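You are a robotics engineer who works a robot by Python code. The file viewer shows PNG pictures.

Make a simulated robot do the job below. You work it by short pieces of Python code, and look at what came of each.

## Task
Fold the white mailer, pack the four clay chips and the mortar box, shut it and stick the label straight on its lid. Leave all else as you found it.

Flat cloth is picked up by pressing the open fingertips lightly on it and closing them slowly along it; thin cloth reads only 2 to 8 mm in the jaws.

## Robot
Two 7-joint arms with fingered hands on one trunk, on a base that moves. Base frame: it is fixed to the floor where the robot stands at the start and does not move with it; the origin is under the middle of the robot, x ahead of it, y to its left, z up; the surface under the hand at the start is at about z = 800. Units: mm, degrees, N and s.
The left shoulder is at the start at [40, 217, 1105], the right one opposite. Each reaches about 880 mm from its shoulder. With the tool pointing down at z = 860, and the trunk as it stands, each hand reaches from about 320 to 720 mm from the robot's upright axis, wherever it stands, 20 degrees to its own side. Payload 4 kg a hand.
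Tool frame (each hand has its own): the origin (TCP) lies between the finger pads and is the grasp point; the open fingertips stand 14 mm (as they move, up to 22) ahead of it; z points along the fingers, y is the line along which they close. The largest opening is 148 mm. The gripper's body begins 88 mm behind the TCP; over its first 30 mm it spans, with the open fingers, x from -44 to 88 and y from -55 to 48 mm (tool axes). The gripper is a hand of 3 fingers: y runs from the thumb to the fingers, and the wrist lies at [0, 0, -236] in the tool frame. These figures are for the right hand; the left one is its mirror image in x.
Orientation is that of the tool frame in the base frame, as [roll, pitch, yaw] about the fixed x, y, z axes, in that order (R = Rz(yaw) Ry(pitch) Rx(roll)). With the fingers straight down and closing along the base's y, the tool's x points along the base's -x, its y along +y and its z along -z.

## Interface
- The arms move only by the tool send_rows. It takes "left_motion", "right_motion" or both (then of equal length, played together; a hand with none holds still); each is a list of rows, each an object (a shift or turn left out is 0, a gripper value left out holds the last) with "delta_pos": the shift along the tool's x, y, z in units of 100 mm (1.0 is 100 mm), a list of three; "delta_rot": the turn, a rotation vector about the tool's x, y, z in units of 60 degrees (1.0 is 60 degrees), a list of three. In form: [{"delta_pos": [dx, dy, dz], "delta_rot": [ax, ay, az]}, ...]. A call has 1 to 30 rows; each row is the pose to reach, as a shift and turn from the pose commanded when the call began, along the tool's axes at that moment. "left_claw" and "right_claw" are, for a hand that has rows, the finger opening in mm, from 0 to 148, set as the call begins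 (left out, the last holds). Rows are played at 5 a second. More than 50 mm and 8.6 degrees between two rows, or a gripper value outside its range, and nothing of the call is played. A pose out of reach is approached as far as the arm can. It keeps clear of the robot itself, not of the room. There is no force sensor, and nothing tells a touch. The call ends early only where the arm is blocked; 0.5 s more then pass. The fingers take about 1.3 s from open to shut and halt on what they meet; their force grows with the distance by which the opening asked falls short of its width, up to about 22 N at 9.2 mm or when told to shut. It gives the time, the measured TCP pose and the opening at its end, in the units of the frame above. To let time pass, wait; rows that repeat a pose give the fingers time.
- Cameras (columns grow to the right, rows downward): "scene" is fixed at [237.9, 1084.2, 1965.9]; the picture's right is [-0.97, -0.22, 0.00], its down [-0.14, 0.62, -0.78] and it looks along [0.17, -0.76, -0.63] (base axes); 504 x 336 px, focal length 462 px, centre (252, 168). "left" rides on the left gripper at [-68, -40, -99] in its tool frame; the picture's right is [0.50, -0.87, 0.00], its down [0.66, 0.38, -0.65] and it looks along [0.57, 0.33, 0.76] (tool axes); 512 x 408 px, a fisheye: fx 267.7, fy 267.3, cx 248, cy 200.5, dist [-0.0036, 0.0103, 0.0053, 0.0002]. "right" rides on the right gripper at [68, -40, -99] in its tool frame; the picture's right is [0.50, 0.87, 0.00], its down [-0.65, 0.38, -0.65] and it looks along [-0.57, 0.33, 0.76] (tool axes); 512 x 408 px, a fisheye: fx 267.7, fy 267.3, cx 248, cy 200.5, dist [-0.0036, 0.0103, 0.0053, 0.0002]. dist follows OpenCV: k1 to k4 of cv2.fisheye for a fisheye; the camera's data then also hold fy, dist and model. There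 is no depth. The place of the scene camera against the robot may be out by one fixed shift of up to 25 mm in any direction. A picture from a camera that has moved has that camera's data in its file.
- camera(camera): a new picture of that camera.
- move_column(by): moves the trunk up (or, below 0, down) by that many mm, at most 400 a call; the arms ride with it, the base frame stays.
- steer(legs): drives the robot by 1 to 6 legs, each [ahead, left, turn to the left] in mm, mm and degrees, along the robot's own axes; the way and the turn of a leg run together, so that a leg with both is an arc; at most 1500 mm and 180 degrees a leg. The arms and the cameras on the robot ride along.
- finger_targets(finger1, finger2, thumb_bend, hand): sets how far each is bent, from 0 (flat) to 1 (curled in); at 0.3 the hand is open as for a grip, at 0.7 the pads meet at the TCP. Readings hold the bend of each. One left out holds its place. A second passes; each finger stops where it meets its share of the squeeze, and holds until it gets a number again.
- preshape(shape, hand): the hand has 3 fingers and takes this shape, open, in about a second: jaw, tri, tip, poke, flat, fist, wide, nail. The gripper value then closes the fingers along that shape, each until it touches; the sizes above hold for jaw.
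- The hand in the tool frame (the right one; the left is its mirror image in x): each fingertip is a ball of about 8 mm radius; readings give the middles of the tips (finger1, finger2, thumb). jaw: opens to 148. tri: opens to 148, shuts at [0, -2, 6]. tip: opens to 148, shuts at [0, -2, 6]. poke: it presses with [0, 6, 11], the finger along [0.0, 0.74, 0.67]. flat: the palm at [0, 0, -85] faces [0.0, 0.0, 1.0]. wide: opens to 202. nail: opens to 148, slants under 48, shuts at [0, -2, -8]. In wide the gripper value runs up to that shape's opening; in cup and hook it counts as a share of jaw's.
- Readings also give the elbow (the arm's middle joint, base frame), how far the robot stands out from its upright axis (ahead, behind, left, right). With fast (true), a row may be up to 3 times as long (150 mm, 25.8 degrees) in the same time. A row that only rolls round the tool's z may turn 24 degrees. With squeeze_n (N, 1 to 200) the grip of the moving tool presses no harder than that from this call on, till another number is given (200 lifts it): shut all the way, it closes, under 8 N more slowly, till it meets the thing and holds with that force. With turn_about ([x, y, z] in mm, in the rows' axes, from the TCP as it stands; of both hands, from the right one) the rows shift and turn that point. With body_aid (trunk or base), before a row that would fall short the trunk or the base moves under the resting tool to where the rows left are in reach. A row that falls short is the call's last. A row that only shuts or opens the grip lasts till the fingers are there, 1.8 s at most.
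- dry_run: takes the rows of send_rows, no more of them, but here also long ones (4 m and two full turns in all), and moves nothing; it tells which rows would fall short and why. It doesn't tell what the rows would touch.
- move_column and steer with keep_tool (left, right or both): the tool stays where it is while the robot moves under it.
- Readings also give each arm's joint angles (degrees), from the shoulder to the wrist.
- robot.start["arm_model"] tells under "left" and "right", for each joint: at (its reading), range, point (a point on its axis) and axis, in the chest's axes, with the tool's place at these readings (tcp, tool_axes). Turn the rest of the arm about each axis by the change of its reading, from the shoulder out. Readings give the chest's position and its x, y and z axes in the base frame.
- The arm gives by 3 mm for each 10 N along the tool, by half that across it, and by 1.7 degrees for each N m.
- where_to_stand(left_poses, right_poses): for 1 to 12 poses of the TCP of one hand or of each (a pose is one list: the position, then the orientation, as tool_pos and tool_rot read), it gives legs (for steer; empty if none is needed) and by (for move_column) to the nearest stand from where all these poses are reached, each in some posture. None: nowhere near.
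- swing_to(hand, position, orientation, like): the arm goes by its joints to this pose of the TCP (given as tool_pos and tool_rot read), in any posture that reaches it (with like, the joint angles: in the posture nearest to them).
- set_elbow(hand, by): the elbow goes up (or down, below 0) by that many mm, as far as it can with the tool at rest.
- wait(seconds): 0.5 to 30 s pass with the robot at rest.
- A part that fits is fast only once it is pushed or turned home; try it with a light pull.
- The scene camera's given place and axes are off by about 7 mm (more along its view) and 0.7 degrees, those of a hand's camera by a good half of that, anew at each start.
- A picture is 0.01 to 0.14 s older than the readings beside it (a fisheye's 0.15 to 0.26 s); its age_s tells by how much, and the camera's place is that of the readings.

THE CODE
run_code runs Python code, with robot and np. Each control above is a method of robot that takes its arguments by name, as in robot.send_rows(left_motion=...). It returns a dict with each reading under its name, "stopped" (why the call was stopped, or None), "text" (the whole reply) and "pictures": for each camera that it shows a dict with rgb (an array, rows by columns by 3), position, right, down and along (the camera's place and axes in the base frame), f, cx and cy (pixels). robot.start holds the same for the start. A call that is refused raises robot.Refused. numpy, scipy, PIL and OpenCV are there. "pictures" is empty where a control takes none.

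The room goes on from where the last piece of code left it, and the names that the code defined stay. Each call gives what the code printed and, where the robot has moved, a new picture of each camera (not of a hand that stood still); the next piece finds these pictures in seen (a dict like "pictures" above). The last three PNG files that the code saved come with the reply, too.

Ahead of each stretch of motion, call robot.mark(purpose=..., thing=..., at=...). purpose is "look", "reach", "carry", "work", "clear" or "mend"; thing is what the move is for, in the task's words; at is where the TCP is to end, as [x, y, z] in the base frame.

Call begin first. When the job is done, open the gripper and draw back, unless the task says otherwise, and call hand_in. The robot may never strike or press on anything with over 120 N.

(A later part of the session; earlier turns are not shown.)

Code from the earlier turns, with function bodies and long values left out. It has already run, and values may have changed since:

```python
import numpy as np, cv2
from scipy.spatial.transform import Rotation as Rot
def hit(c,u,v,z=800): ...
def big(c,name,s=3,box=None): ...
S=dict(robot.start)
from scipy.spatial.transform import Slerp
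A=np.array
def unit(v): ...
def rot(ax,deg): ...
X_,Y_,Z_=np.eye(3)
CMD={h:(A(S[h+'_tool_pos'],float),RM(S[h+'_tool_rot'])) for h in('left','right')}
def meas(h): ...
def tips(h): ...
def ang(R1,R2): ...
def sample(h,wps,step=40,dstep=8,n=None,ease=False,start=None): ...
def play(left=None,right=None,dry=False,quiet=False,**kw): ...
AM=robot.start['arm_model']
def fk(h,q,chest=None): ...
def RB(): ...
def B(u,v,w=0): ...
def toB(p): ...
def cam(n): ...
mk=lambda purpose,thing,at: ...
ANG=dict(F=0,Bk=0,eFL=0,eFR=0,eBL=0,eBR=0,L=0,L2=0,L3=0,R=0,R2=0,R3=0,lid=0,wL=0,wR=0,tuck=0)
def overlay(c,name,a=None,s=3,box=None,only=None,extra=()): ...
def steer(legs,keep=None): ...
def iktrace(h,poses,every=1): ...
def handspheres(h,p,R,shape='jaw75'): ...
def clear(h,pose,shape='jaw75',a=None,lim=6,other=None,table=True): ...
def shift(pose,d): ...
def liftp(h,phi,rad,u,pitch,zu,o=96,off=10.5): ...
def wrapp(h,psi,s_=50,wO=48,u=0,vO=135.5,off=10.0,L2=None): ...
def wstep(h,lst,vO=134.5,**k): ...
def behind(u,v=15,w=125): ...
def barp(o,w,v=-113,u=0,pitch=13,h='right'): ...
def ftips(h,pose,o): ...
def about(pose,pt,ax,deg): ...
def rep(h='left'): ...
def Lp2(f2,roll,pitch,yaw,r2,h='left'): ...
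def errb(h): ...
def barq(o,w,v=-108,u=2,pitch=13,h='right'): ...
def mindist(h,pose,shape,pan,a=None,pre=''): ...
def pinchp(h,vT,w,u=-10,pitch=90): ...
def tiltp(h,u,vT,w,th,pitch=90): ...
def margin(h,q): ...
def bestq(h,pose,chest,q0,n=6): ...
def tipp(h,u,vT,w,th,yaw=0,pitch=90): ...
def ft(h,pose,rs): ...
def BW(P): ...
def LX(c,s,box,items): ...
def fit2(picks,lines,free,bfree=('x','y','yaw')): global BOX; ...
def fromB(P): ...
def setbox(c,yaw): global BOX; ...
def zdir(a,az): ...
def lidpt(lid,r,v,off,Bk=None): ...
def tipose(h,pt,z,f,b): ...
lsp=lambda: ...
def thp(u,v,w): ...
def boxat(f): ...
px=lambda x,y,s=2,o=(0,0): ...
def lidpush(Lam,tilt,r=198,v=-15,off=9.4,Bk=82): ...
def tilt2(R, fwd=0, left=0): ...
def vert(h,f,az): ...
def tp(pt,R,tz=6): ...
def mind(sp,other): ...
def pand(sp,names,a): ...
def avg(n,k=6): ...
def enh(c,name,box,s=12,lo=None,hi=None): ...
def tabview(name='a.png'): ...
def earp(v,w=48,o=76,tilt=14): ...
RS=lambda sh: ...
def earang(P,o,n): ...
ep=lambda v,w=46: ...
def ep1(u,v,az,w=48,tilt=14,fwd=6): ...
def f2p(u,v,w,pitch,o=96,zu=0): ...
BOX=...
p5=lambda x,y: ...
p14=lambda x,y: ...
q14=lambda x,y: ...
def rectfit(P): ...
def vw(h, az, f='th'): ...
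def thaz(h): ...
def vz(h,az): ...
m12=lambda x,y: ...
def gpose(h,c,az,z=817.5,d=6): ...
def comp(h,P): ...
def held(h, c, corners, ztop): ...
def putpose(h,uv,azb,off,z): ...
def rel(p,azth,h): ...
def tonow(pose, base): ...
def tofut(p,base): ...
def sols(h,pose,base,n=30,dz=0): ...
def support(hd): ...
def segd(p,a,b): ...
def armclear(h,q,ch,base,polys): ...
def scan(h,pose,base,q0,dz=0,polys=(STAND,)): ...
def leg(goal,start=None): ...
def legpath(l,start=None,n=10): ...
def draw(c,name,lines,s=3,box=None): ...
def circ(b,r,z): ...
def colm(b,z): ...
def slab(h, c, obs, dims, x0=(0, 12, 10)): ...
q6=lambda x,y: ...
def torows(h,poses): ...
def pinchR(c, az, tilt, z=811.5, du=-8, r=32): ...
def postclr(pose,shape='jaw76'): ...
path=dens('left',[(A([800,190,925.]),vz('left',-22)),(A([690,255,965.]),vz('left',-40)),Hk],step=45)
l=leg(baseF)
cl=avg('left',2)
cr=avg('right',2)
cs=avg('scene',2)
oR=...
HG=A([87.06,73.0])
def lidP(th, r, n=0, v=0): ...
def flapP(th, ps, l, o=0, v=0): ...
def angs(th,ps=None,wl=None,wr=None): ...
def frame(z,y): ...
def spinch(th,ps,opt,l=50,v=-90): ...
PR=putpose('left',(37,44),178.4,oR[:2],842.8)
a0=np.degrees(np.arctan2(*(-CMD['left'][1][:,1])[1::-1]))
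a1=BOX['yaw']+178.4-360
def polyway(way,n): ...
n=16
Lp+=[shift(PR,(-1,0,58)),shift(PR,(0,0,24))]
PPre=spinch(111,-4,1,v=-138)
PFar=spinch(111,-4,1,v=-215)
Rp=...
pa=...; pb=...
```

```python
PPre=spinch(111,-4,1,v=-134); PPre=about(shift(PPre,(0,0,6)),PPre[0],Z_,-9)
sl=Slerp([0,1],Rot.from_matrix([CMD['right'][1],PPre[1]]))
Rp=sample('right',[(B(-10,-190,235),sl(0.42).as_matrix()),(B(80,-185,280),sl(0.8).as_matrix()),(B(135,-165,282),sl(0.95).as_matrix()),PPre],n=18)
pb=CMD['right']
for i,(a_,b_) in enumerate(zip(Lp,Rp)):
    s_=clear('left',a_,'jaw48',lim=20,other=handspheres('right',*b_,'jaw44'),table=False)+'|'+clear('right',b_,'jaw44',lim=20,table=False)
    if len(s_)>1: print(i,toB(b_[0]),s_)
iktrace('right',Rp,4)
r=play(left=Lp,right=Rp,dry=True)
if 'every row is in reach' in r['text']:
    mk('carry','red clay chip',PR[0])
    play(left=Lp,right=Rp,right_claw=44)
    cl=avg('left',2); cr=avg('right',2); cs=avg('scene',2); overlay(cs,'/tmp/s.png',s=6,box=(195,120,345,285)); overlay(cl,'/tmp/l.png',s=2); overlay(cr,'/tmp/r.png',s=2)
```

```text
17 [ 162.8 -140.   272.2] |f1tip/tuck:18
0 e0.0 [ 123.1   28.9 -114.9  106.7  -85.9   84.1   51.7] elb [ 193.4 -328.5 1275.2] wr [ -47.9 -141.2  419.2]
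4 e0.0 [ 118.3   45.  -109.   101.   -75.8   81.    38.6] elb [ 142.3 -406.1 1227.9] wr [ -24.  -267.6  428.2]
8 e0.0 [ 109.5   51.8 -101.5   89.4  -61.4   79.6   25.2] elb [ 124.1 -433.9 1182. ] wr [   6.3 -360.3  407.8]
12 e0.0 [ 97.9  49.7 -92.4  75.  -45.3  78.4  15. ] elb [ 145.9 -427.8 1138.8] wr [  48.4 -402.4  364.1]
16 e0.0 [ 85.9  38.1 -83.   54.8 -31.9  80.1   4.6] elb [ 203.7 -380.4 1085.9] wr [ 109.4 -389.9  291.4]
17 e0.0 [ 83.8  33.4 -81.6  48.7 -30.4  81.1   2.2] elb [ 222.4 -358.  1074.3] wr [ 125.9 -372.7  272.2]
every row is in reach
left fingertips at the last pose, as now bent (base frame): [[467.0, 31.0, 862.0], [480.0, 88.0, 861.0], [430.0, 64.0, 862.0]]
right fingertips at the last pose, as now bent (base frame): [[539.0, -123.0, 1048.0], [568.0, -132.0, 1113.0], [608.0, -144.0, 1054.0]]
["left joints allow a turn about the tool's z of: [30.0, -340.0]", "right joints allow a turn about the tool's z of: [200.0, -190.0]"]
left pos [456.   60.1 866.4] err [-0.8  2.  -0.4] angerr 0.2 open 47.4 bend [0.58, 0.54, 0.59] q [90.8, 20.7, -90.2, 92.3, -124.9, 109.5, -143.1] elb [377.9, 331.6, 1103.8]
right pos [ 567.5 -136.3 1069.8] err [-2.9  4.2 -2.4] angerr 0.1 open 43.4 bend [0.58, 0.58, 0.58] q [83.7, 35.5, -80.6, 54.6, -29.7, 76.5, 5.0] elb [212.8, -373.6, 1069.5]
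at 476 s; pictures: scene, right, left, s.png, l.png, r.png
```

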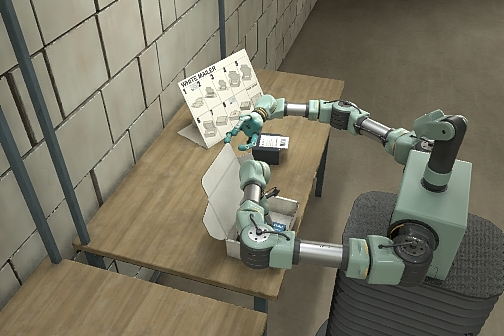

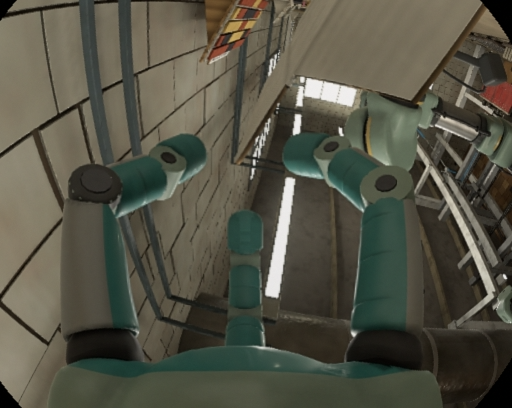

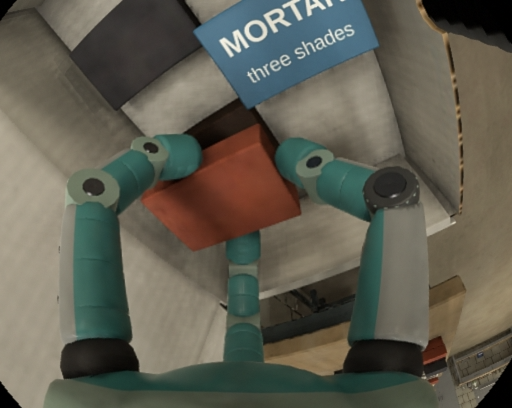

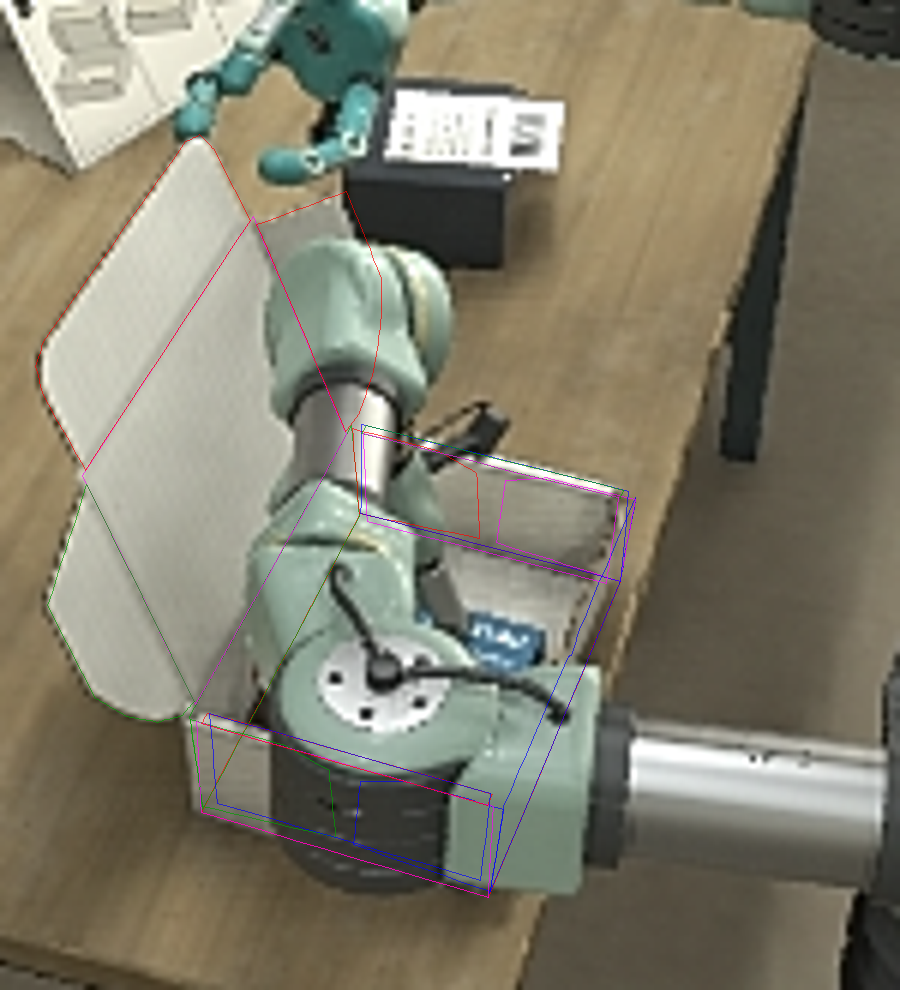

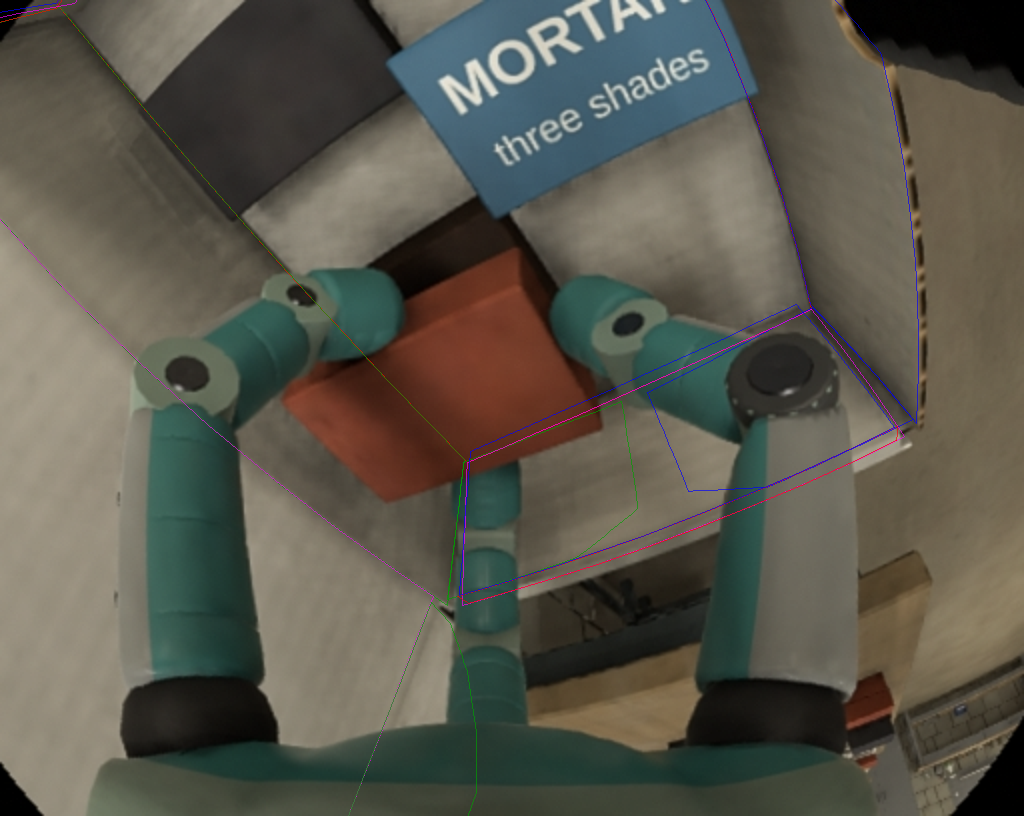

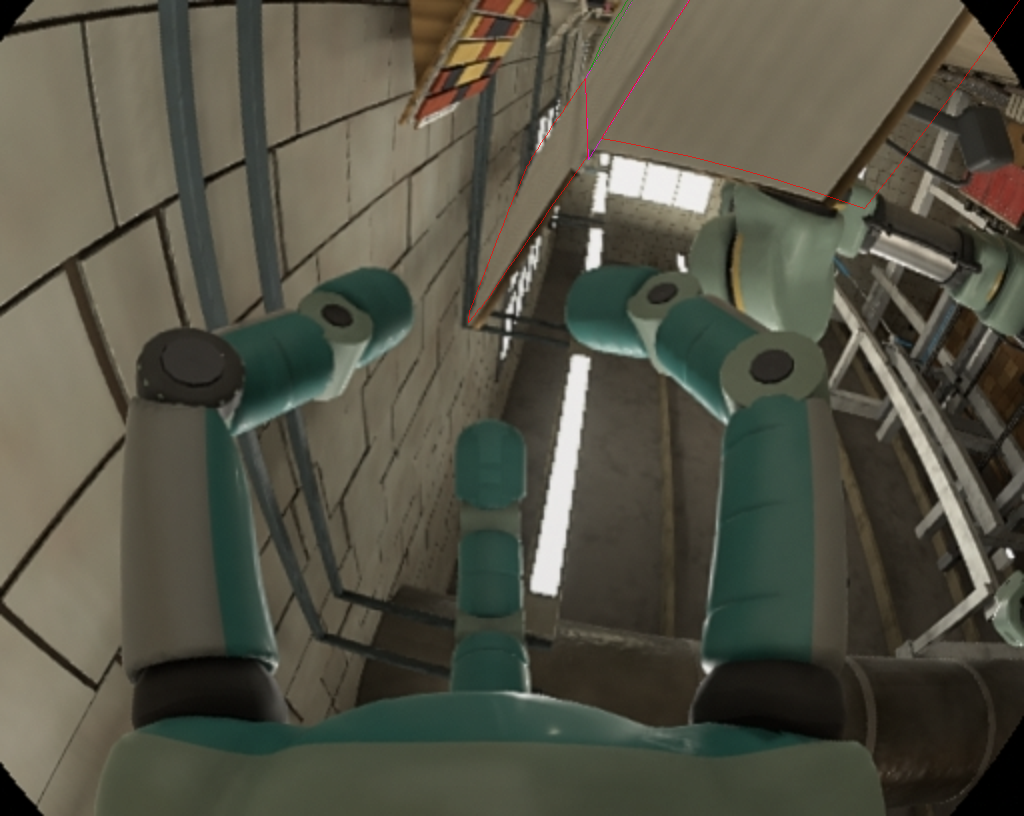

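```python
print([toB(hit(cl,*px(*q),z)) for q,z in[((477,196),801.5),((368,262),801.5),((555,282),821.5),((497,218),844.5),((758,91),844.5)]])
e=meas('left')[0]-CMD['left'][0]
PRc=shift(PR,-e*A([1,1,0]))
play(left=[shift(PRc,(0,0,11)),shift(PRc,(0,0,3)),PRc])
print(toB(meas('left')[0]))
cl=avg('left',2); big(cl,'/tmp/l.png',2)
```

```text
[array([10.5, 22.6,  1.5]), array([54.6, 22.1,  1.5]), array([ 1. , 52.6, 21.5]), array([ 0.4, 17.7, 44.5]), array([-69.5,  18.1,  44.5])]
["left joints allow a turn about the tool's z of: [30.0, -340.0]"]
left pos [457.5  58.8 842.4] err [-0.   2.8 -0.4] angerr 0.3 open 47.4 bend [0.58, 0.54, 0.59] q [88.4, 20.3, -91.1, 91.7, -126.1, 107.2, -142.0] elb [384.1, 329.5, 1091.1]
[23.4 41.8 42.4]
at 478 s; pictures: scene, left, l.png
```

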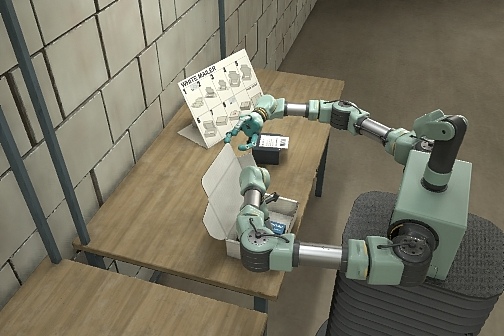

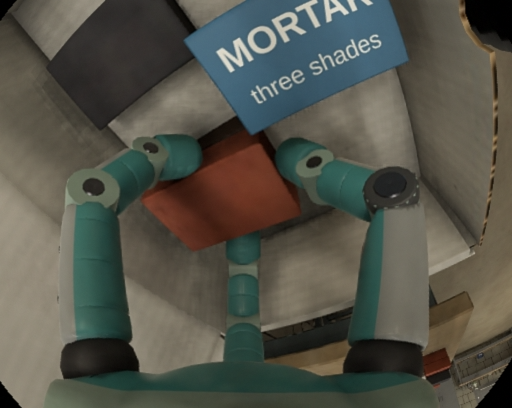

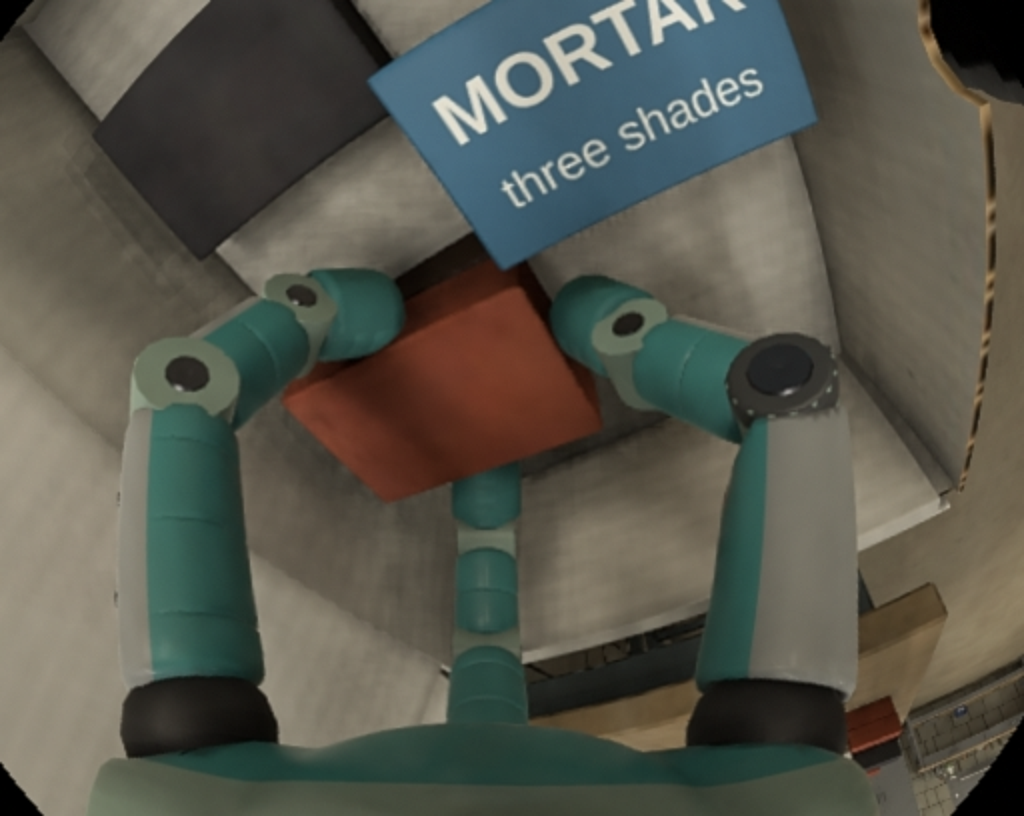

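```python
from scipy.optimize import minimize
def wingF(th,ph):
    t=np.radians(th); f=np.radians(ph); er=A([-np.cos(t),0,np.sin(t)]); en=A([-np.sin(t),0,-np.cos(t)])
    return A([HG[0],114,HG[1]]),er,np.cos(f)*Y_+np.sin(f)*en,-np.sin(f)*Y_+np.cos(f)*en   # origin, along crease, outward in wing, folding direction
def wingP(th,ph,r,d,rho):
    o,er,ed,nf=wingF(th,ph); return o+r*er+d*ed-rho*nf
WE=A([(2.5,0),(5.5,14),(19.5,33),(41.5,52),(67.5,66),(129.5,66),(151.5,0)]); WE=np.concatenate([np.linspace(WE[i],WE[i+1],15) for i in range(6)])
def wallgap(th,ph):
    o,er,ed,nf=wingF(th,ph); P=o+WE[:,:1]*er+WE[:,1:]*ed; m=(P[:,1]>117)&(P[:,0]<79)
    return (P[m,2].min()-74) if m.any() else 99
def simw(path,mu=0.9,kl=9.,kw=5.3,th0=109,ph0=0,rho=14,show=2):
    def E(x,k):   # elastic to 20 deg, then 45 % of the stiffness; Nmm*rad
        a=abs(x); return np.radians(k*(a*a/2 if a<20 else 200+20*(a-20)+0.45*(a-20)**2/2))
    x=A([th0,ph0],float); anchor=None
    for i,c in enumerate(path):
        N=0
        for it in range(25):
            def loc(x):
                o,er,ed,nf=wingF(*x); q=c-o; return A([q@er,q@ed]),q@nf+rho
            if anchor is None: anchor=loc(x)[0]
            def f(x):
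                s,pen=loc(x); ds=np.linalg.norm(s-anchor); Ft=mu*N; kt=4.
                fr=0.5*kt*ds**2 if kt*ds<Ft else Ft*ds-Ft**2/(2*kt)
                return E(x[0]-th0,kl)+2*(E(x[1]-ph0,kw)+0.5*4*max(pen,0)**2+fr)
            x=minimize(f,x,method='Nelder-Mead',options=dict(xatol=1e-3,fatol=1e-5)).x; N=0.5*N+0.5*4*max(loc(x)[1],0)
        s=loc(x)[0]; ds=np.linalg.norm(s-anchor)
        if 4*ds>mu*N: anchor=s-(s-anchor)/ds*mu*N/4
        if i%show==0 or i==len(path)-1: print(i,c,'th %.0f ph %.0f N %.1f r %.0f d %.0f wallgap %.0f'%(*x,N,*s,wallgap(*x)))
pth=[wingP(109-17*t,-3+97*t,112,60-16*t,14) for t in np.linspace(0,1,21)]+[wingP(th,94,112+(92-th)*0.1,44,14) for th in np.linspace(92,32,9)[1:]]
for mu in(1.0,0.6): print(mu); simw(pth,mu)
```

```text
1.0
0 [139.7 173.2 173.3] th 109 ph 0 N 0.0 r 112 d 59 wallgap 99
2 [127.1 173.6 177.8] th 105 ph 2 N 0.2 r 112 d 59 wallgap 99
4 [114.7 172.4 181.6] th 99 ph 4 N 0.4 r 112 d 58 wallgap 99
6 [102.6 169.7 184.5] th 93 ph 5 N 0.7 r 112 d 55 wallgap 99
8 [ 91.2 165.7 186.7] th 88 ph 6 N 0.9 r 113 d 50 wallgap 51
10 [ 80.7 160.4 188.1] th 82 ph 6 N 1.0 r 115 d 45 wallgap 27
12 [ 71.2 154.3 188.8] th 77 ph 5 N 1.1 r 116 d 39 wallgap 20
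14 [ 62.9 147.4 188.9] th 73 ph 4 N 1.1 r 118 d 33 wallgap 18
16 [ 56.  140.  188.4] th 69 ph 3 N 1.1 r 119 d 25 wallgap 17
18 [ 50.4 132.5 187.6] th 66 ph 1 N 1.2 r 120 d 18 wallgap 16
20 [ 46.1 124.9 186.5] th 64 ph -1 N 1.2 r 120 d 11 wallgap 17
22 [ 17.8 124.9 173.5] th 49 ph 1 N 1.3 r 121 d 11 wallgap 8
24 [ -6.5 124.9 153.5] th 35 ph 2 N 1.5 r 123 d 10 wallgap 4
26 [-25.2 124.9 127.6] th 20 ph 3 N 1.7 r 124 d 10 wallgap 1
28 [-36.8 124.9  97.5] th 5 ph 3 N 1.9 r 126 d 10 wallgap -1
0.6
0 [139.7 173.2 173.3] th 109 ph 0 N 0.0 r 112 d 59 wallgap 99
2 [127.1 173.6 177.8] th 105 ph 2 N 0.2 r 112 d 59 wallgap 99
4 [114.7 172.4 181.6] th 99 ph 4 N 0.4 r 112 d 58 wallgap 99
6 [102.6 169.7 184.5] th 94 ph 6 N 0.6 r 112 d 55 wallgap 99
8 [ 91.2 165.7 186.7] th 88 ph 7 N 0.9 r 114 d 50 wallgap 46
10 [ 80.7 160.4 188.1] th 83 ph 7 N 1.0 r 115 d 45 wallgap 26
12 [ 71.2 154.3 188.8] th 77 ph 6 N 1.0 r 116 d 39 wallgap 19
14 [ 62.9 147.4 188.9] th 73 ph 5 N 1.1 r 118 d 32 wallgap 17
16 [ 56.  140.  188.4] th 69 ph 4 N 1.1 r 119 d 25 wallgap 16
18 [ 50.4 132.5 187.6] th 66 ph 2 N 1.2 r 120 d 18 wallgap 15
20 [ 46.1 124.9 186.5] th 64 ph 1 N 1.2 r 120 d 11 wallgap 15
22 [ 17.8 124.9 173.5] th 49 ph 2 N 1.3 r 121 d 10 wallgap 7
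24 [ -6.5 124.9 153.5] th 35 ph 3 N 1.5 r 123 d 10 wallgap 4
26 [-25.2 124.9 127.6] th 20 ph 3 N 1.7 r 124 d 10 wallgap 1
28 [-36.8 124.9  97.5] th 5 ph 4 N 2.0 r 126 d 10 wallgap -1
at 478 s; pictures: none, as the robot has not moved
```

```python
MIR=np.diag([1,-1,1.])
def mirror(pose):
    p=toB(pose[0]); R=RB().T@pose[1]; return (B(*(MIR@p)),RB()@(MIR@R@np.diag([-1,1,1.])))
def wpinch(h,th,ph,yaw,r=116,d=52,pitch=15):
    # pinch on a wing, thumb on its outer face; yaw: the hand's turn about the crease, pitch: its slant toward the hinge
    o,er,ed,nf=wingF(th,ph); _,_,e2,n2=wingF(th,yaw)
    R=frame(-e2*np.cos(np.radians(pitch))-er*np.sin(np.radians(pitch)),n2)
    P=(B(*(o+r*er+d*ed))-R@A([0,-2,6]),R)
    return P if h=='left' else mirror(P)
b=S['robot x, y, heading']
for h in('left','right'):
    for a_ in[(110,0,8,116,100),(110,0,8),(105,62,35)]:
        print(h,a_); q,e,m=bestq(h,wpinch(h,*a_),None,A([90,35,-95,55,-30,80,10.])); print('   e%.1f'%e,q,fk(h,q)[2][3])
WLpre=wpinch('left',110,0,8,d=92)
print(ang(CMD['left'][1],WLpre[1]))
L0=CMD['left']; up=[L0,L0,shift(L0,(0,0,30)),shift(L0,(-2,0,66)),shift(L0,(-6,8,100))]
a0=np.degrees(np.arctan2(*(-L0[1][:,1])[1::-1]))
Rm=vz('left',a0+100)
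sl=Slerp([0,1],Rot.from_matrix([Rm,WLpre[1]])); print(ang(Rm,WLpre[1]))
out=sample('left',[(B(0,130,165),vz('left',a0+50)),(B(15,205,180),Rm),(B(65,235,188),sl(0.55).as_matrix()),WLpre],start=up[-1],step=45,dstep=8.3)
print(len(out)); iktrace('left',up+out,4)
for P in out: 
    s_=clear('left',P,'jaw44',lim=20,table=False)
    if s_: print(toB(P[0]),s_)
```

```text
left (110, 0, 8, 116, 100)
   e0.0 [ 88.2  46.5 -97.6  51.2 -39.6  94.7 -12.7] [ 330.6  486.6 1087.7]
left (110, 0, 8)
   e0.0 [ 88.1  45.6 -96.7  59.1 -36.4  83.7  -5.7] [ 333.7  481.3 1087.8]
left (105, 62, 35)
   e0.0 [  99.2   63.4 -103.8  111.5  -65.7   21.8   67.4] [ 260.   569.6 1123.7]
right (110, 0, 8, 116, 100)
   e0.0 [ 88.   36.9 -98.1  41.9 -41.3 100.5 -16.1] [ 210.  -379.3 1085.3]
right (110, 0, 8)
   e0.0 [ 88.1  36.7 -96.9  51.3 -37.5  88.4  -8.3] [ 211.1 -378.1 1086. ]
right (105, 62, 35)
   e0.0 [ 95.8  56.4 -99.5 107.5 -64.4  23.9  64.4] [ 111.3 -455.  1118. ]
160.3170196377041
121.17878819858232
27
0 e0.0 [  88.1   19.8  -91.2   90.2 -125.8  107.  -142.8] elb [ 383.4  325.3 1088.2] wr [ 23.8  39.  278.5]
4 e0.0 [  98.8   20.8  -88.9   91.1 -120.   115.3 -146.9] elb [ 378.9  332.8 1154.6] wr [ 16.8  46.1 378.5]
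8 e0.0 [  98.1   29.1  -84.8   97.6 -123.4  121.4 -118.7] elb [ 370.3  384.8 1149.9] wr [  5.8 101.1 393.1]
12 e0.0 [  97.3   36.   -81.2   99.8 -127.2  127.3  -93.9] elb [ 357.5  426.8 1144.4] wr [  4.7 153.3 405.4]
16 e0.0 [  96.5   41.1  -78.3   97.7 -131.7  132.9  -71.7] elb [ 344.9  456.8 1139.4] wr [ 14.5 202.4 415.2]
20 e0.0 [  92.    40.6  -73.    74.9 -123.3  137.4  -67.5] elb [ 348.   454.2 1119.4] wr [ 91.3 285.4 403.6]
24 e0.0 [  86.4   39.7  -65.9   54.1 -115.5  140.7  -59.1] elb [ 350.3  450.2 1093.9] wr [131.6 377.1 361.7]
28 e0.0 [  75.9   37.7  -48.2   45.3 -106.6  131.9  -32.1] elb [ 348.8  444.  1046.1] wr [136.4 425.5 298.7]
31 e0.1 [ 63.6  37.2 -29.6  52.7 -99.3 114.7  -0.2] elb [331.6 450.1 990.1] wr [115.8 436.9 252.6]
[124.6 211.5 184.4] f2tip/wL:18
at 478 s; pictures: none, as the robot has not moved
```

```python
WLpre=wpinch('left',110,0,14,d=100)
zf=WLpre[1][:,2]; axs=unit(np.cross(A([0,0,-1.]),zf)); tl=np.degrees(np.arccos(-zf[2])); Rv=rot(axs,-tl)@WLpre[1]
a1=np.degrees(np.arctan2(*(-Rv[:,1])[1::-1]))%360; print(a0,a1,tl)
n=24; pts_=polyway([up[-1][0],B(0,125,165),B(15,200,180),B(65,238,188),B(110,232,186),WLpre[0]],n)
out=[]
for i,p in enumerate(pts_):
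    t=(i+1)/n; tt=np.clip((t-0.12)/0.88,0,1)
    out.append((p,rot(rot(Z_,-25*np.sin(np.pi*t))@axs,tl*tt)@vz('left',a0%360+(a1-a0%360)*t)))
pa=up[-1]; mx=0
for P in out:
    mx=max(mx,ang(P[1],pa[1])); pa=P
    s_=clear('left',P,'jaw44',lim=20,table=False)
    if s_: print(toB(P[0]),s_)
print(mx,ang(out[-1][1],WLpre[1])); iktrace('left',up+out,4)
eR=meas('right')[0]-CMD['right'][0]
PT=shift(spinch(111,-4,1),-eR)
Rin=sample('right',[PT],n=4)
for P in Rin: print(toB(P[0]),clear('right',shift(P,eR),'jaw44',lim=20,table=False))
r=play(left=up+out,right=[CMD['right']]*20+Rin,dry=True)
```

```text
170.44658048984093 20.535806016979027 71.14749001531166
9.51842302492998 9.896538332953146e-15
0 e0.0 [  88.1   19.8  -91.2   90.2 -125.8  107.  -142.8] elb [ 383.4  325.3 1088.2] wr [ 23.8  39.  278.5]
4 e0.0 [  98.8   20.8  -88.9   91.1 -120.   115.3 -146.9] elb [ 378.9  332.8 1154.6] wr [ 16.8  46.1 378.5]
8 e0.2 [ 108.    29.4 -100.2   97.6 -104.1  100.5 -169. ] elb [ 358.9  389.2 1198. ] wr [  8.  107.  390.8]
12 e54.7 [ 126.5   39.5 -124.5  116.   -90.    62.3 -169. ] elb [ 301.8  460.2 1263.7] wr [-55.2 184.8 382.4]
16 e107.5 [ 137.7   45.7 -144.   127.  -100.8   33.8 -169. ] elb [ 258.2  504.3 1282. ] wr [-100.2  248.5  351.8]
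20 e140.7 [ 129.    59.  -144.   124.4 -126.6   12.2 -169. ] elb [ 243.7  562.7 1209.4] wr [-97.3 316.6 289.5]
24 e0.0 [ 111.1   45.8 -133.3   62.  -155.9  -92.8 -105.9] elb [ 318.2  490.9 1178.4] wr [ 96.9 434.4 313.3]
28 e0.0 [  99.7   49.3 -119.4   62.  -155.1  -79.5 -146.9] elb [ 317.8  504.4 1129.5] wr [ 93.2 440.1 260.7]
[ 163.7 -129.9  271.3] f1tip/tuck:12 f12/tuck:15 thtip/tuck:19
[ 164.6 -119.8  270.4] f1tip/tuck:9 f12/tuck:11 f2tip/tuck:15 thtip/tuck:17 f11/wR:19 f22/tuck:19
[ 165.4 -109.7  269.6] f1tip/tuck:8 f12/tuck:10 f2tip/tuck:12 f22/tuck:16 thtip/tuck:18 f11/wR:18 f12/lid:19 f10/wR:19 f11/tuck:20 f11/lid:20
[166.3 -99.6 268.7] f1tip/tuck:8 f12/tuck:9 f2tip/tuck:10 f22/tuck:13 f11/tuck:15 f11/wR:16 f11/lid:17 f10/wR:17 f12/lid:17 thtip/tuck:19
left hand would fall short: row 10, 11, 12, 13, 14, 15, 16, 17, 18, 19, 20, 21, 22, 23, 24, 25, 26, 27, 28, 29 (row 10: joint 7 at its end (1 is at the shoulder); short by 4.0 mm and 2.0 degrees; another posture of the arm reaches the last pose; with body_aid the robot looks for a place from which the rows are in reach)
left fingertips at the last pose, as now bent (base frame): [[556.0, 223.0, 965.0], [573.0, 204.0, 1018.0], [605.0, 220.0, 975.0]]
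right fingertips at the last pose, as now bent (base frame): [[556.0, -90.0, 1051.0], [578.0, -93.0, 1098.0], [607.0, -97.0, 1055.0]]
at 478 s; pictures: scene
```

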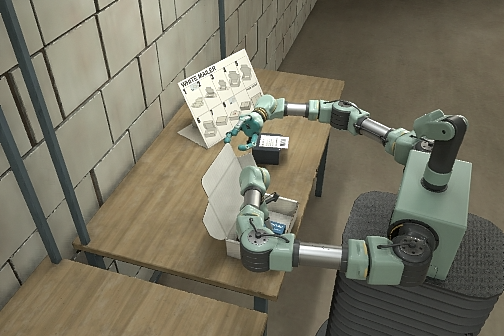

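```python
a1=380.5
n=17; pts_=polyway([up[-1][0],B(0,125,165),B(15,200,180),B(65,238,188),B(110,232,186),WLpre[0]],n)
out=[]
for i,p in enumerate(pts_):
    t=(i+1)/n; tt=np.clip((t-0.12)/0.88,0,1)
    out.append((p,rot(rot(Z_,25*np.sin(np.pi*t))@axs,tl*tt)@vz('left',a0%360+(a1-a0%360)*t)))
pa=up[-1]; mx=0
for P in out:
    mx=max(mx,ang(P[1],pa[1])); pa=P
    s_=clear('left',P,'jaw64',lim=20,table=False)
    if s_: print(toB(P[0]),s_)
print(mx,ang(out[-1][1],WLpre[1])); iktrace('left',up+out,3)
r=play(left=up+out,right=[CMD['right']]*17+Rin,dry=True)
```

```text
16.561952636590977 0.03580601697900284
0 e0.0 [  88.1   19.8  -91.2   90.2 -125.8  107.  -142.8] elb [ 383.4  325.3 1088.2] wr [ 23.8  39.  278.5]
3 e0.0 [  95.1   19.8  -89.6   90.3 -122.   112.5 -145.4] elb [ 382.3  325.4 1132. ] wr [ 21.8  38.7 344.5]
6 e0.0 [  98.    25.7  -85.8   95.2 -122.8  119.7 -124.9] elb [ 375.   363.5 1149.9] wr [ 10.   78.2 387.6]
9 e0.0 [  88.4   40.2  -69.6  108.7 -126.1  116.5  -87.7] elb [ 349.5  452.2 1102.3] wr [-26.5 177.1 393.9]
12 e0.0 [  74.7   51.2  -51.9  114.4 -125.7  108.6  -55.5] elb [ 306.3  516.8 1053. ] wr [-50.6 269.6 382.6]
15 e0.0 [  58.7   55.7  -33.3  109.6 -118.2   98.2  -28.2] elb [ 268.2  546.6 1007.6] wr [-45.3 353.2 356.7]
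18 e0.0 [  51.9   50.2  -22.2   91.4 -107.7   97.1   -8. ] elb [272.  526.7 972.6] wr [  7.2 420.3 316.2]
21 e0.0 [  58.9   39.1  -24.    62.  -101.1  108.2   10.2] elb [317.1 465.2 973.5] wr [ 93.2 440.  260.8]
every row is in reach
left fingertips at the last pose, as now bent (base frame): [[556.0, 223.0, 965.0], [573.0, 204.0, 1018.0], [605.0, 220.0, 975.0]]
right fingertips at the last pose, as now bent (base frame): [[556.0, -90.0, 1051.0], [578.0, -93.0, 1098.0], [607.0, -97.0, 1055.0]]
at 478 s; pictures: scene
```

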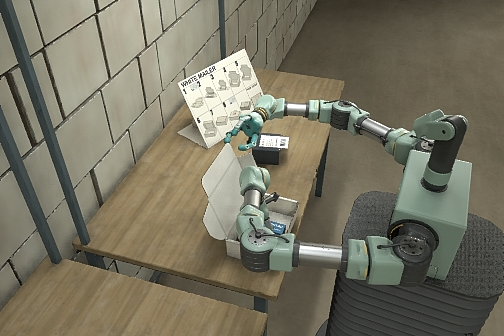

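```python
out=[]
for i,p in enumerate(pts_):
    t=(i+1)/n; tt=np.clip((t-0.05)/0.95,0,1)
    out.append((p,rot(rot(Z_,8*np.sin(np.pi*t))@axs,tl*tt)@vz('left',a0%360+(a1-a0%360)*t)))
for P in out:
    s_=clear('left',P,'jaw64',lim=20,table=False)
    if s_: print(toB(P[0]),s_)
r=play(left=up+out,dry=True)
if 'every row is in reach' in r['text']:
    mk('clear','red clay chip',up[-1][0])
    play(left=up,left_claw=64)
    cl=cam('left'); big(cl,'/tmp/l0.png',2)
    mk('reach','tuck flap and left wing of the mailer',PT[0])
    play(left=out,right=[CMD['right']]*12+Rin,left_claw=44,fast=True)
    cl=avg('left',2); cr=avg('right',2); cs=avg('scene',2); overlay(cl,'/tmp/l.png',s=2); overlay(cr,'/tmp/r.png',s=2)
```

```text
every row is in reach
left fingertips at the last pose, as now bent (base frame): [[556.0, 223.0, 965.0], [573.0, 204.0, 1018.0], [605.0, 220.0, 975.0]]
["left joints allow a turn about the tool's z of: [30.0, -340.0]"]
left pos [449.   66.1 941. ] err [-2.5  2.1 -1.8] angerr 0.2 open 63.5 bend [0.53, 0.53, 0.53] q [98.2, 21.5, -88.2, 93.3, -120.9, 115.7, -145.7] elb [380.2, 337.6, 1154.8]
["left joints allow a turn about the tool's z of: [180.0, -160.0]", "right joints allow a turn about the tool's z of: [190.0, -170.0]"]
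left pos [582.1 223.3 984.2] err [ 0.3  2.8 -0.4] angerr 0.3 open 42.8 bend [0.58, 0.58, 0.59] q [58.2, 40.2, -24.8, 63.4, -99.2, 107.0, 10.5] elb [309.1, 470.2, 977.6]
right pos [ 577.6 -100.1 1066.7] err [-1.9  0.9 -2. ] angerr 0.4 open 43.4 bend [0.58, 0.58, 0.58] q [85.4, 21.8, -83.7, 31.6, -36.8, 99.7, -6.9] elb [263.4, -299.2, 1080.4]
at 485 s; pictures: scene, right, left, l0.png, l.png, r.png
```

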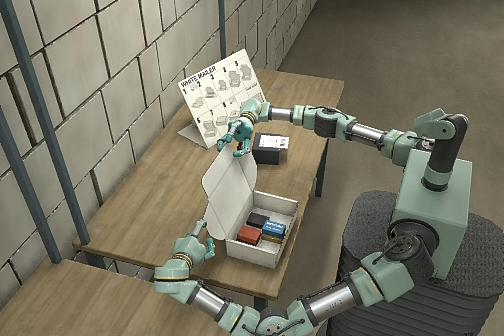

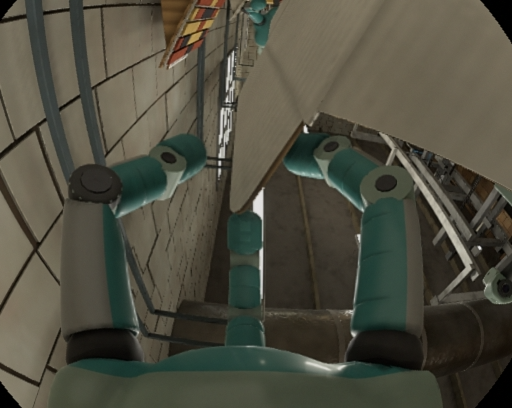

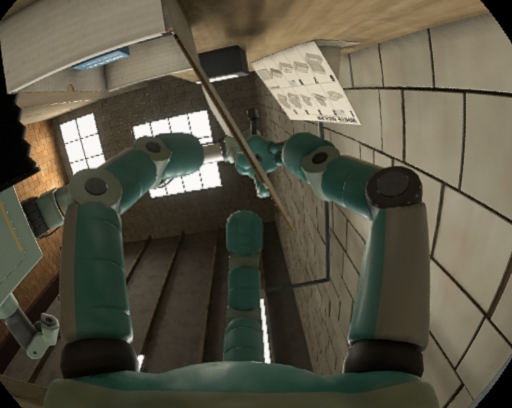

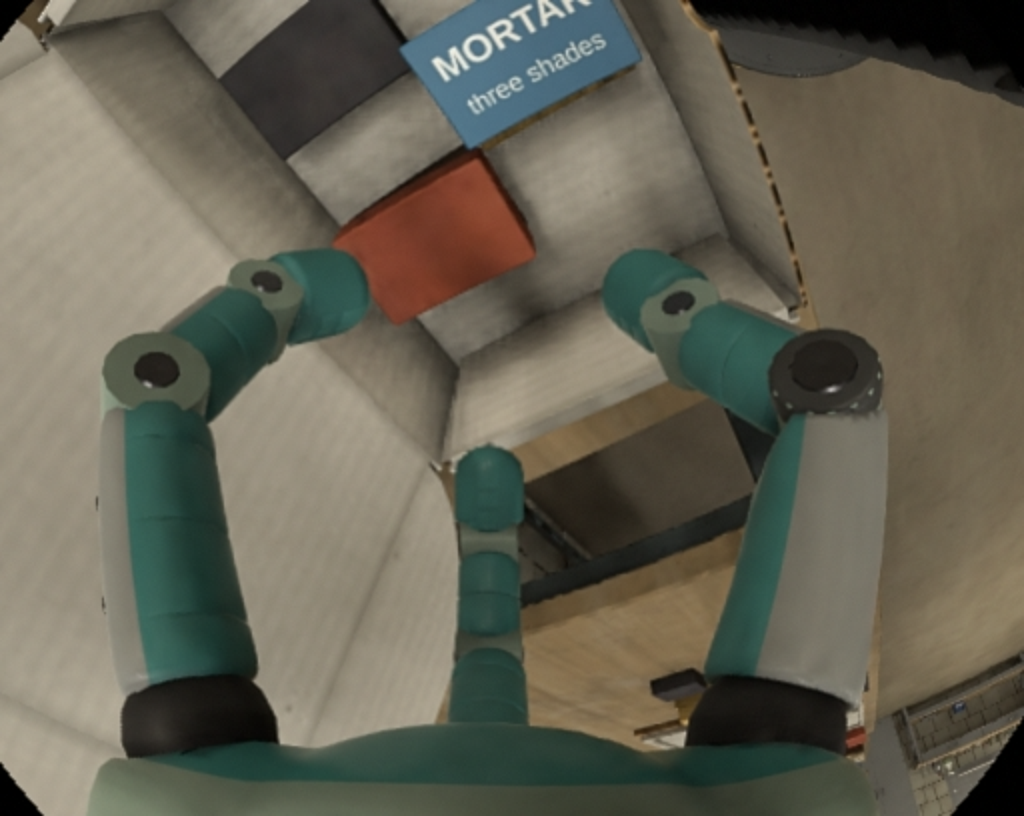

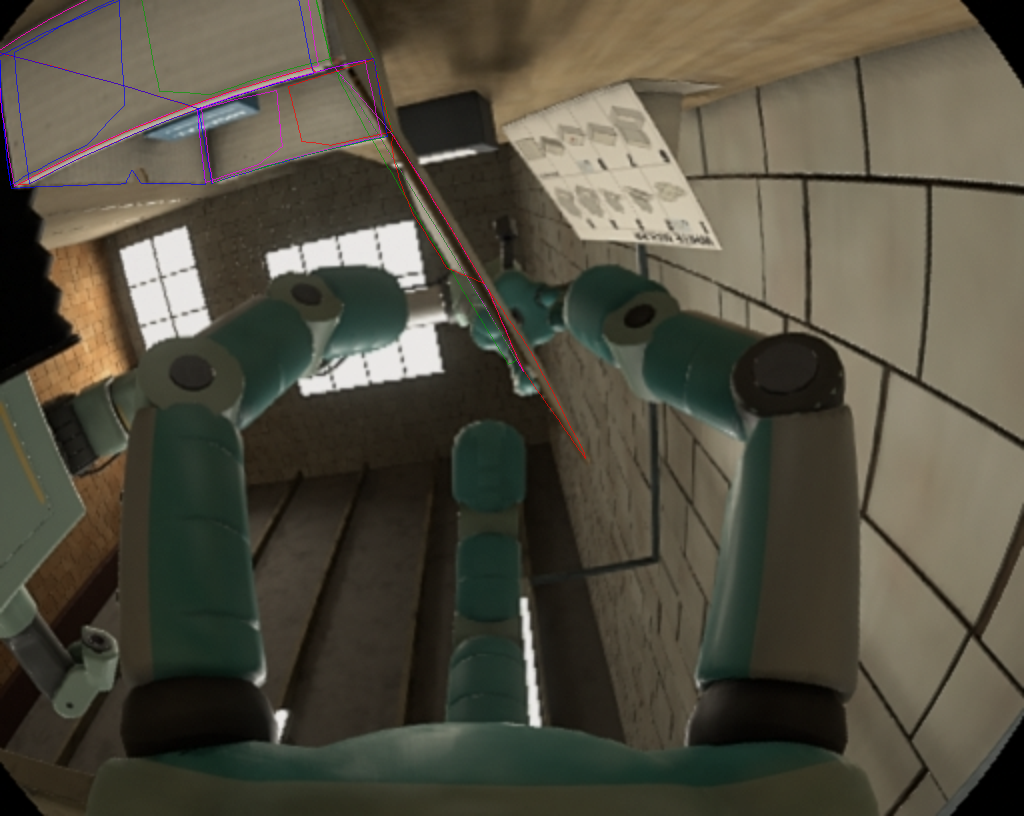

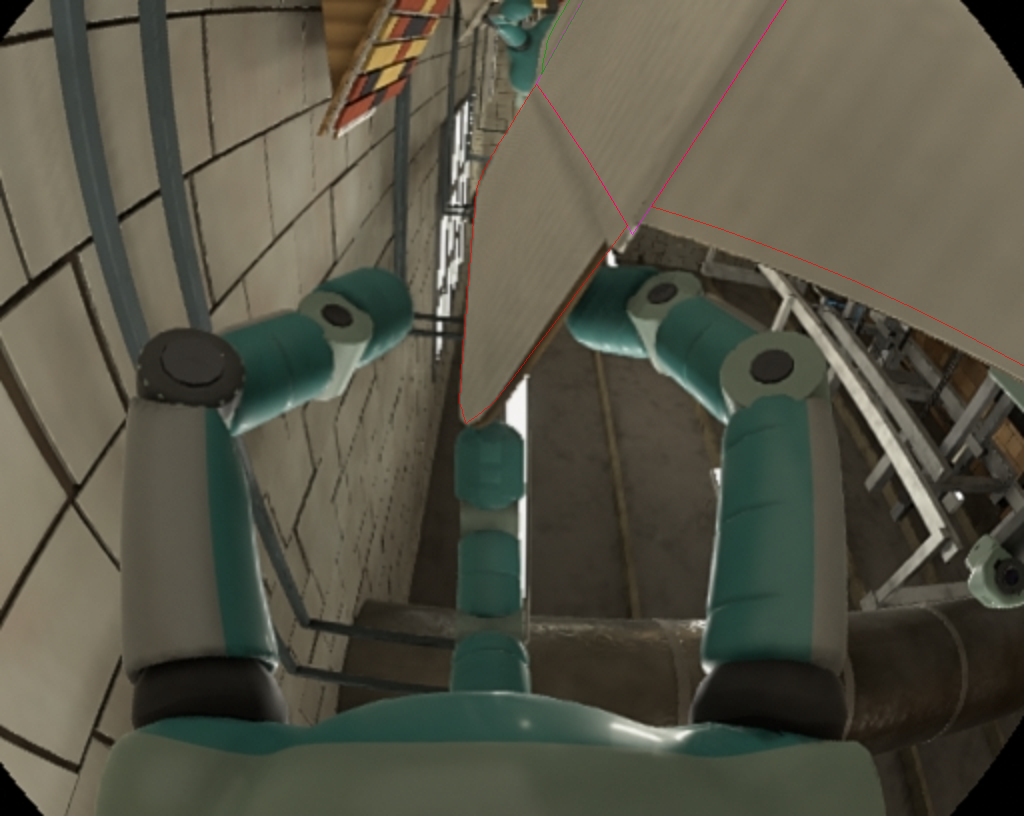

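```python
eR=meas('right')[0]-CMD['right'][0]
mk('work','tuck flap of the mailer',spinch(105,104,1)[0])
P0=shift(spinch(111,-4,1,l=49,v=-89),-eR)
play(right=[P0]*4,right_claw=0,squeeze_n=20)
print(S['right_fingertips'])
cr=cam('right'); overlay(cr,'/tmp/r0.png',s=2)
if S['right_opening']<8:
    thf=lambda ps: np.interp(ps,[-4,15,40,104],[111,107,105,105])
    path=[shift(spinch(thf(ps),ps,1,l=49,v=-89),-eR) for ps in np.linspace(-4,45,9)[1:]]
    play(right=path)
    a_=angs(105,45)
    cl=avg('left',2); cr=avg('right',2); cs=avg('scene',2); overlay(cl,'/tmp/l.png',a_,s=2); overlay(cs,'/tmp/s.png',a_,s=6,box=(195,120,345,285))
```

```text
["right joints allow a turn about the tool's z of: [190.0, -170.0]"]
right pos [ 577.5  -95.8 1068.2] err [-0.6  1.   0.9] angerr 0.4 open 7.8 bend [0.68, 0.68, 0.67] q [85.1, 22.9, -83.2, 34.5, -36.0, 97.2, -5.6] elb [259.4, -308.4, 1078.6]
[[11.0, 6.1, 5.8], [-10.0, 6.2, 6.3], [-0.3, -11.2, 6.2]]
["right joints allow a turn about the tool's z of: [260.0, -140.0]"]
right pos [ 514.8  -86.7 1073.4] err [-3.1  1.7  4.8] angerr 0.7 open 2.9 bend [0.72, 0.71, 0.68] q [78.4, 36.3, -71.6, 66.5, -37.0, 76.4, -44.7] elb [205.4, -375.7, 1048.9]
at 488 s; pictures: scene, right, r0.png, l.png, s.png
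```

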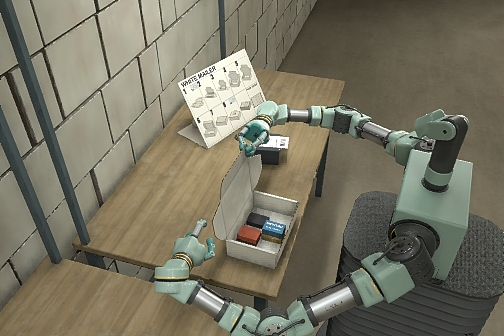

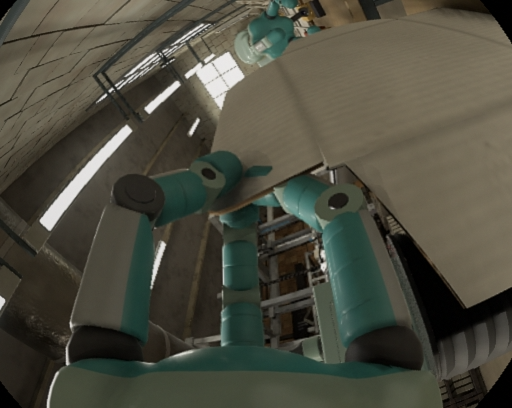

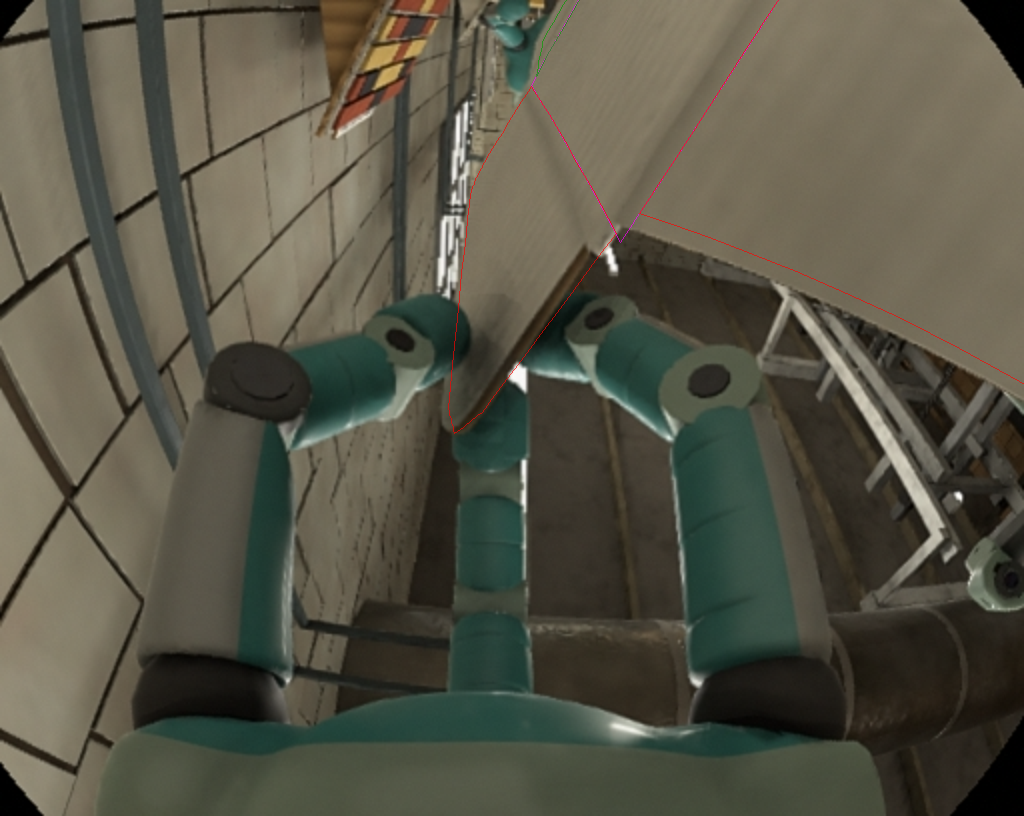

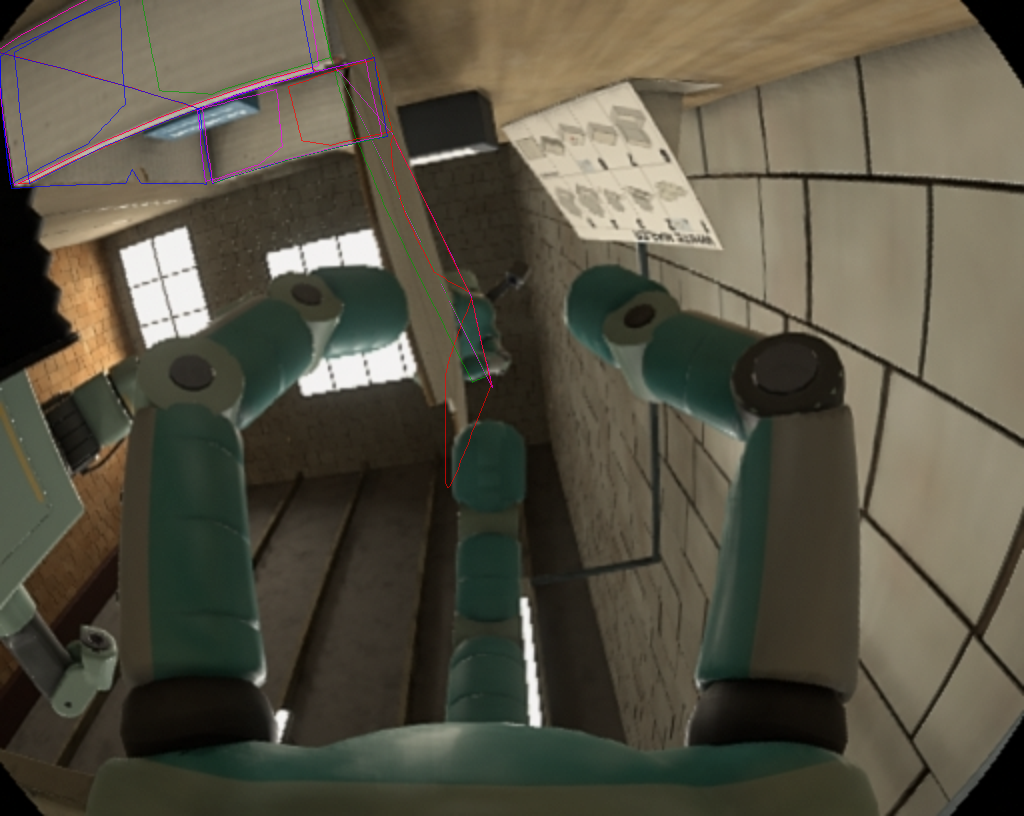

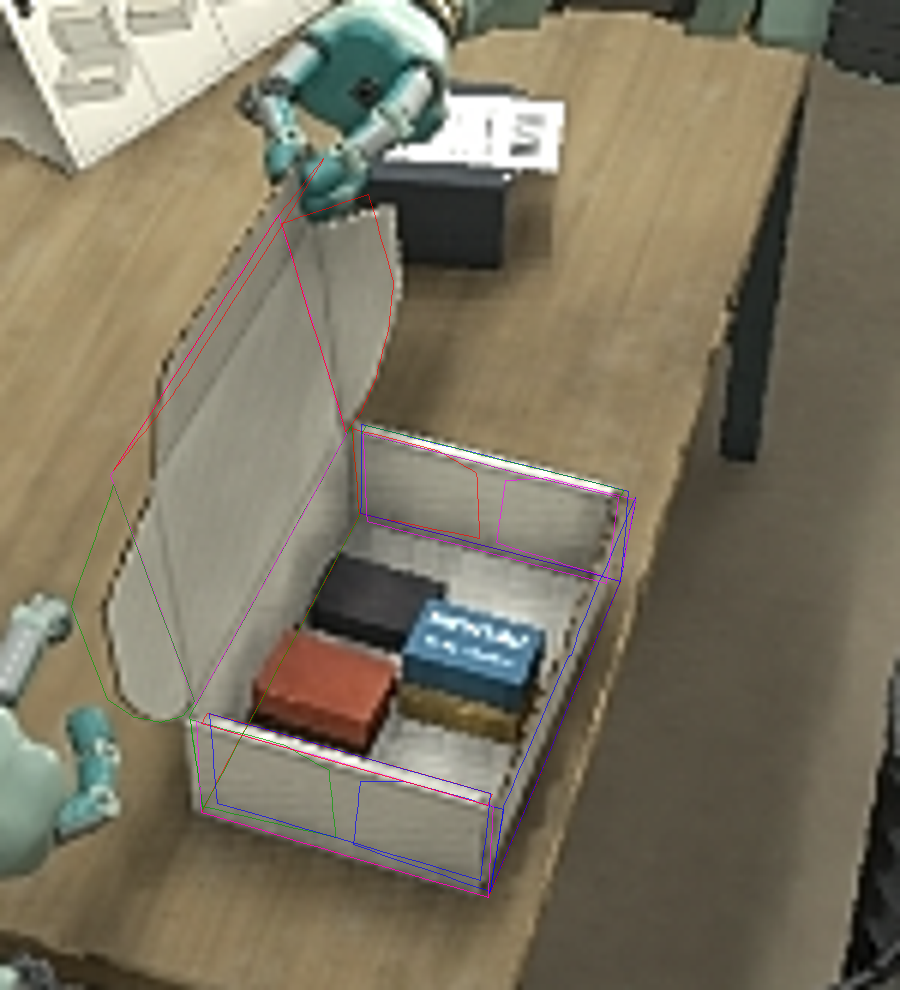

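```python
print(S['right_fingertips'], toB(tips('right')))
a_=angs(97,6)
overlay(cr,'/tmp/r.png',a_,s=2); overlay(cl,'/tmp/l.png',a_,s=2); overlay(cs,'/tmp/s.png',a_,s=6,box=(195,120,345,285))
```

```text
[[1.3, 6.1, 2.6], [-7.3, 1.4, 4.7], [0.4, -9.8, 6.2]] [[ 95.6 -91.7 269.2]
 [ 95.4 -89.8 279.1]
 [108.9 -88.2 278. ]]
at 488 s; pictures: r.png, l.png, s.png
```

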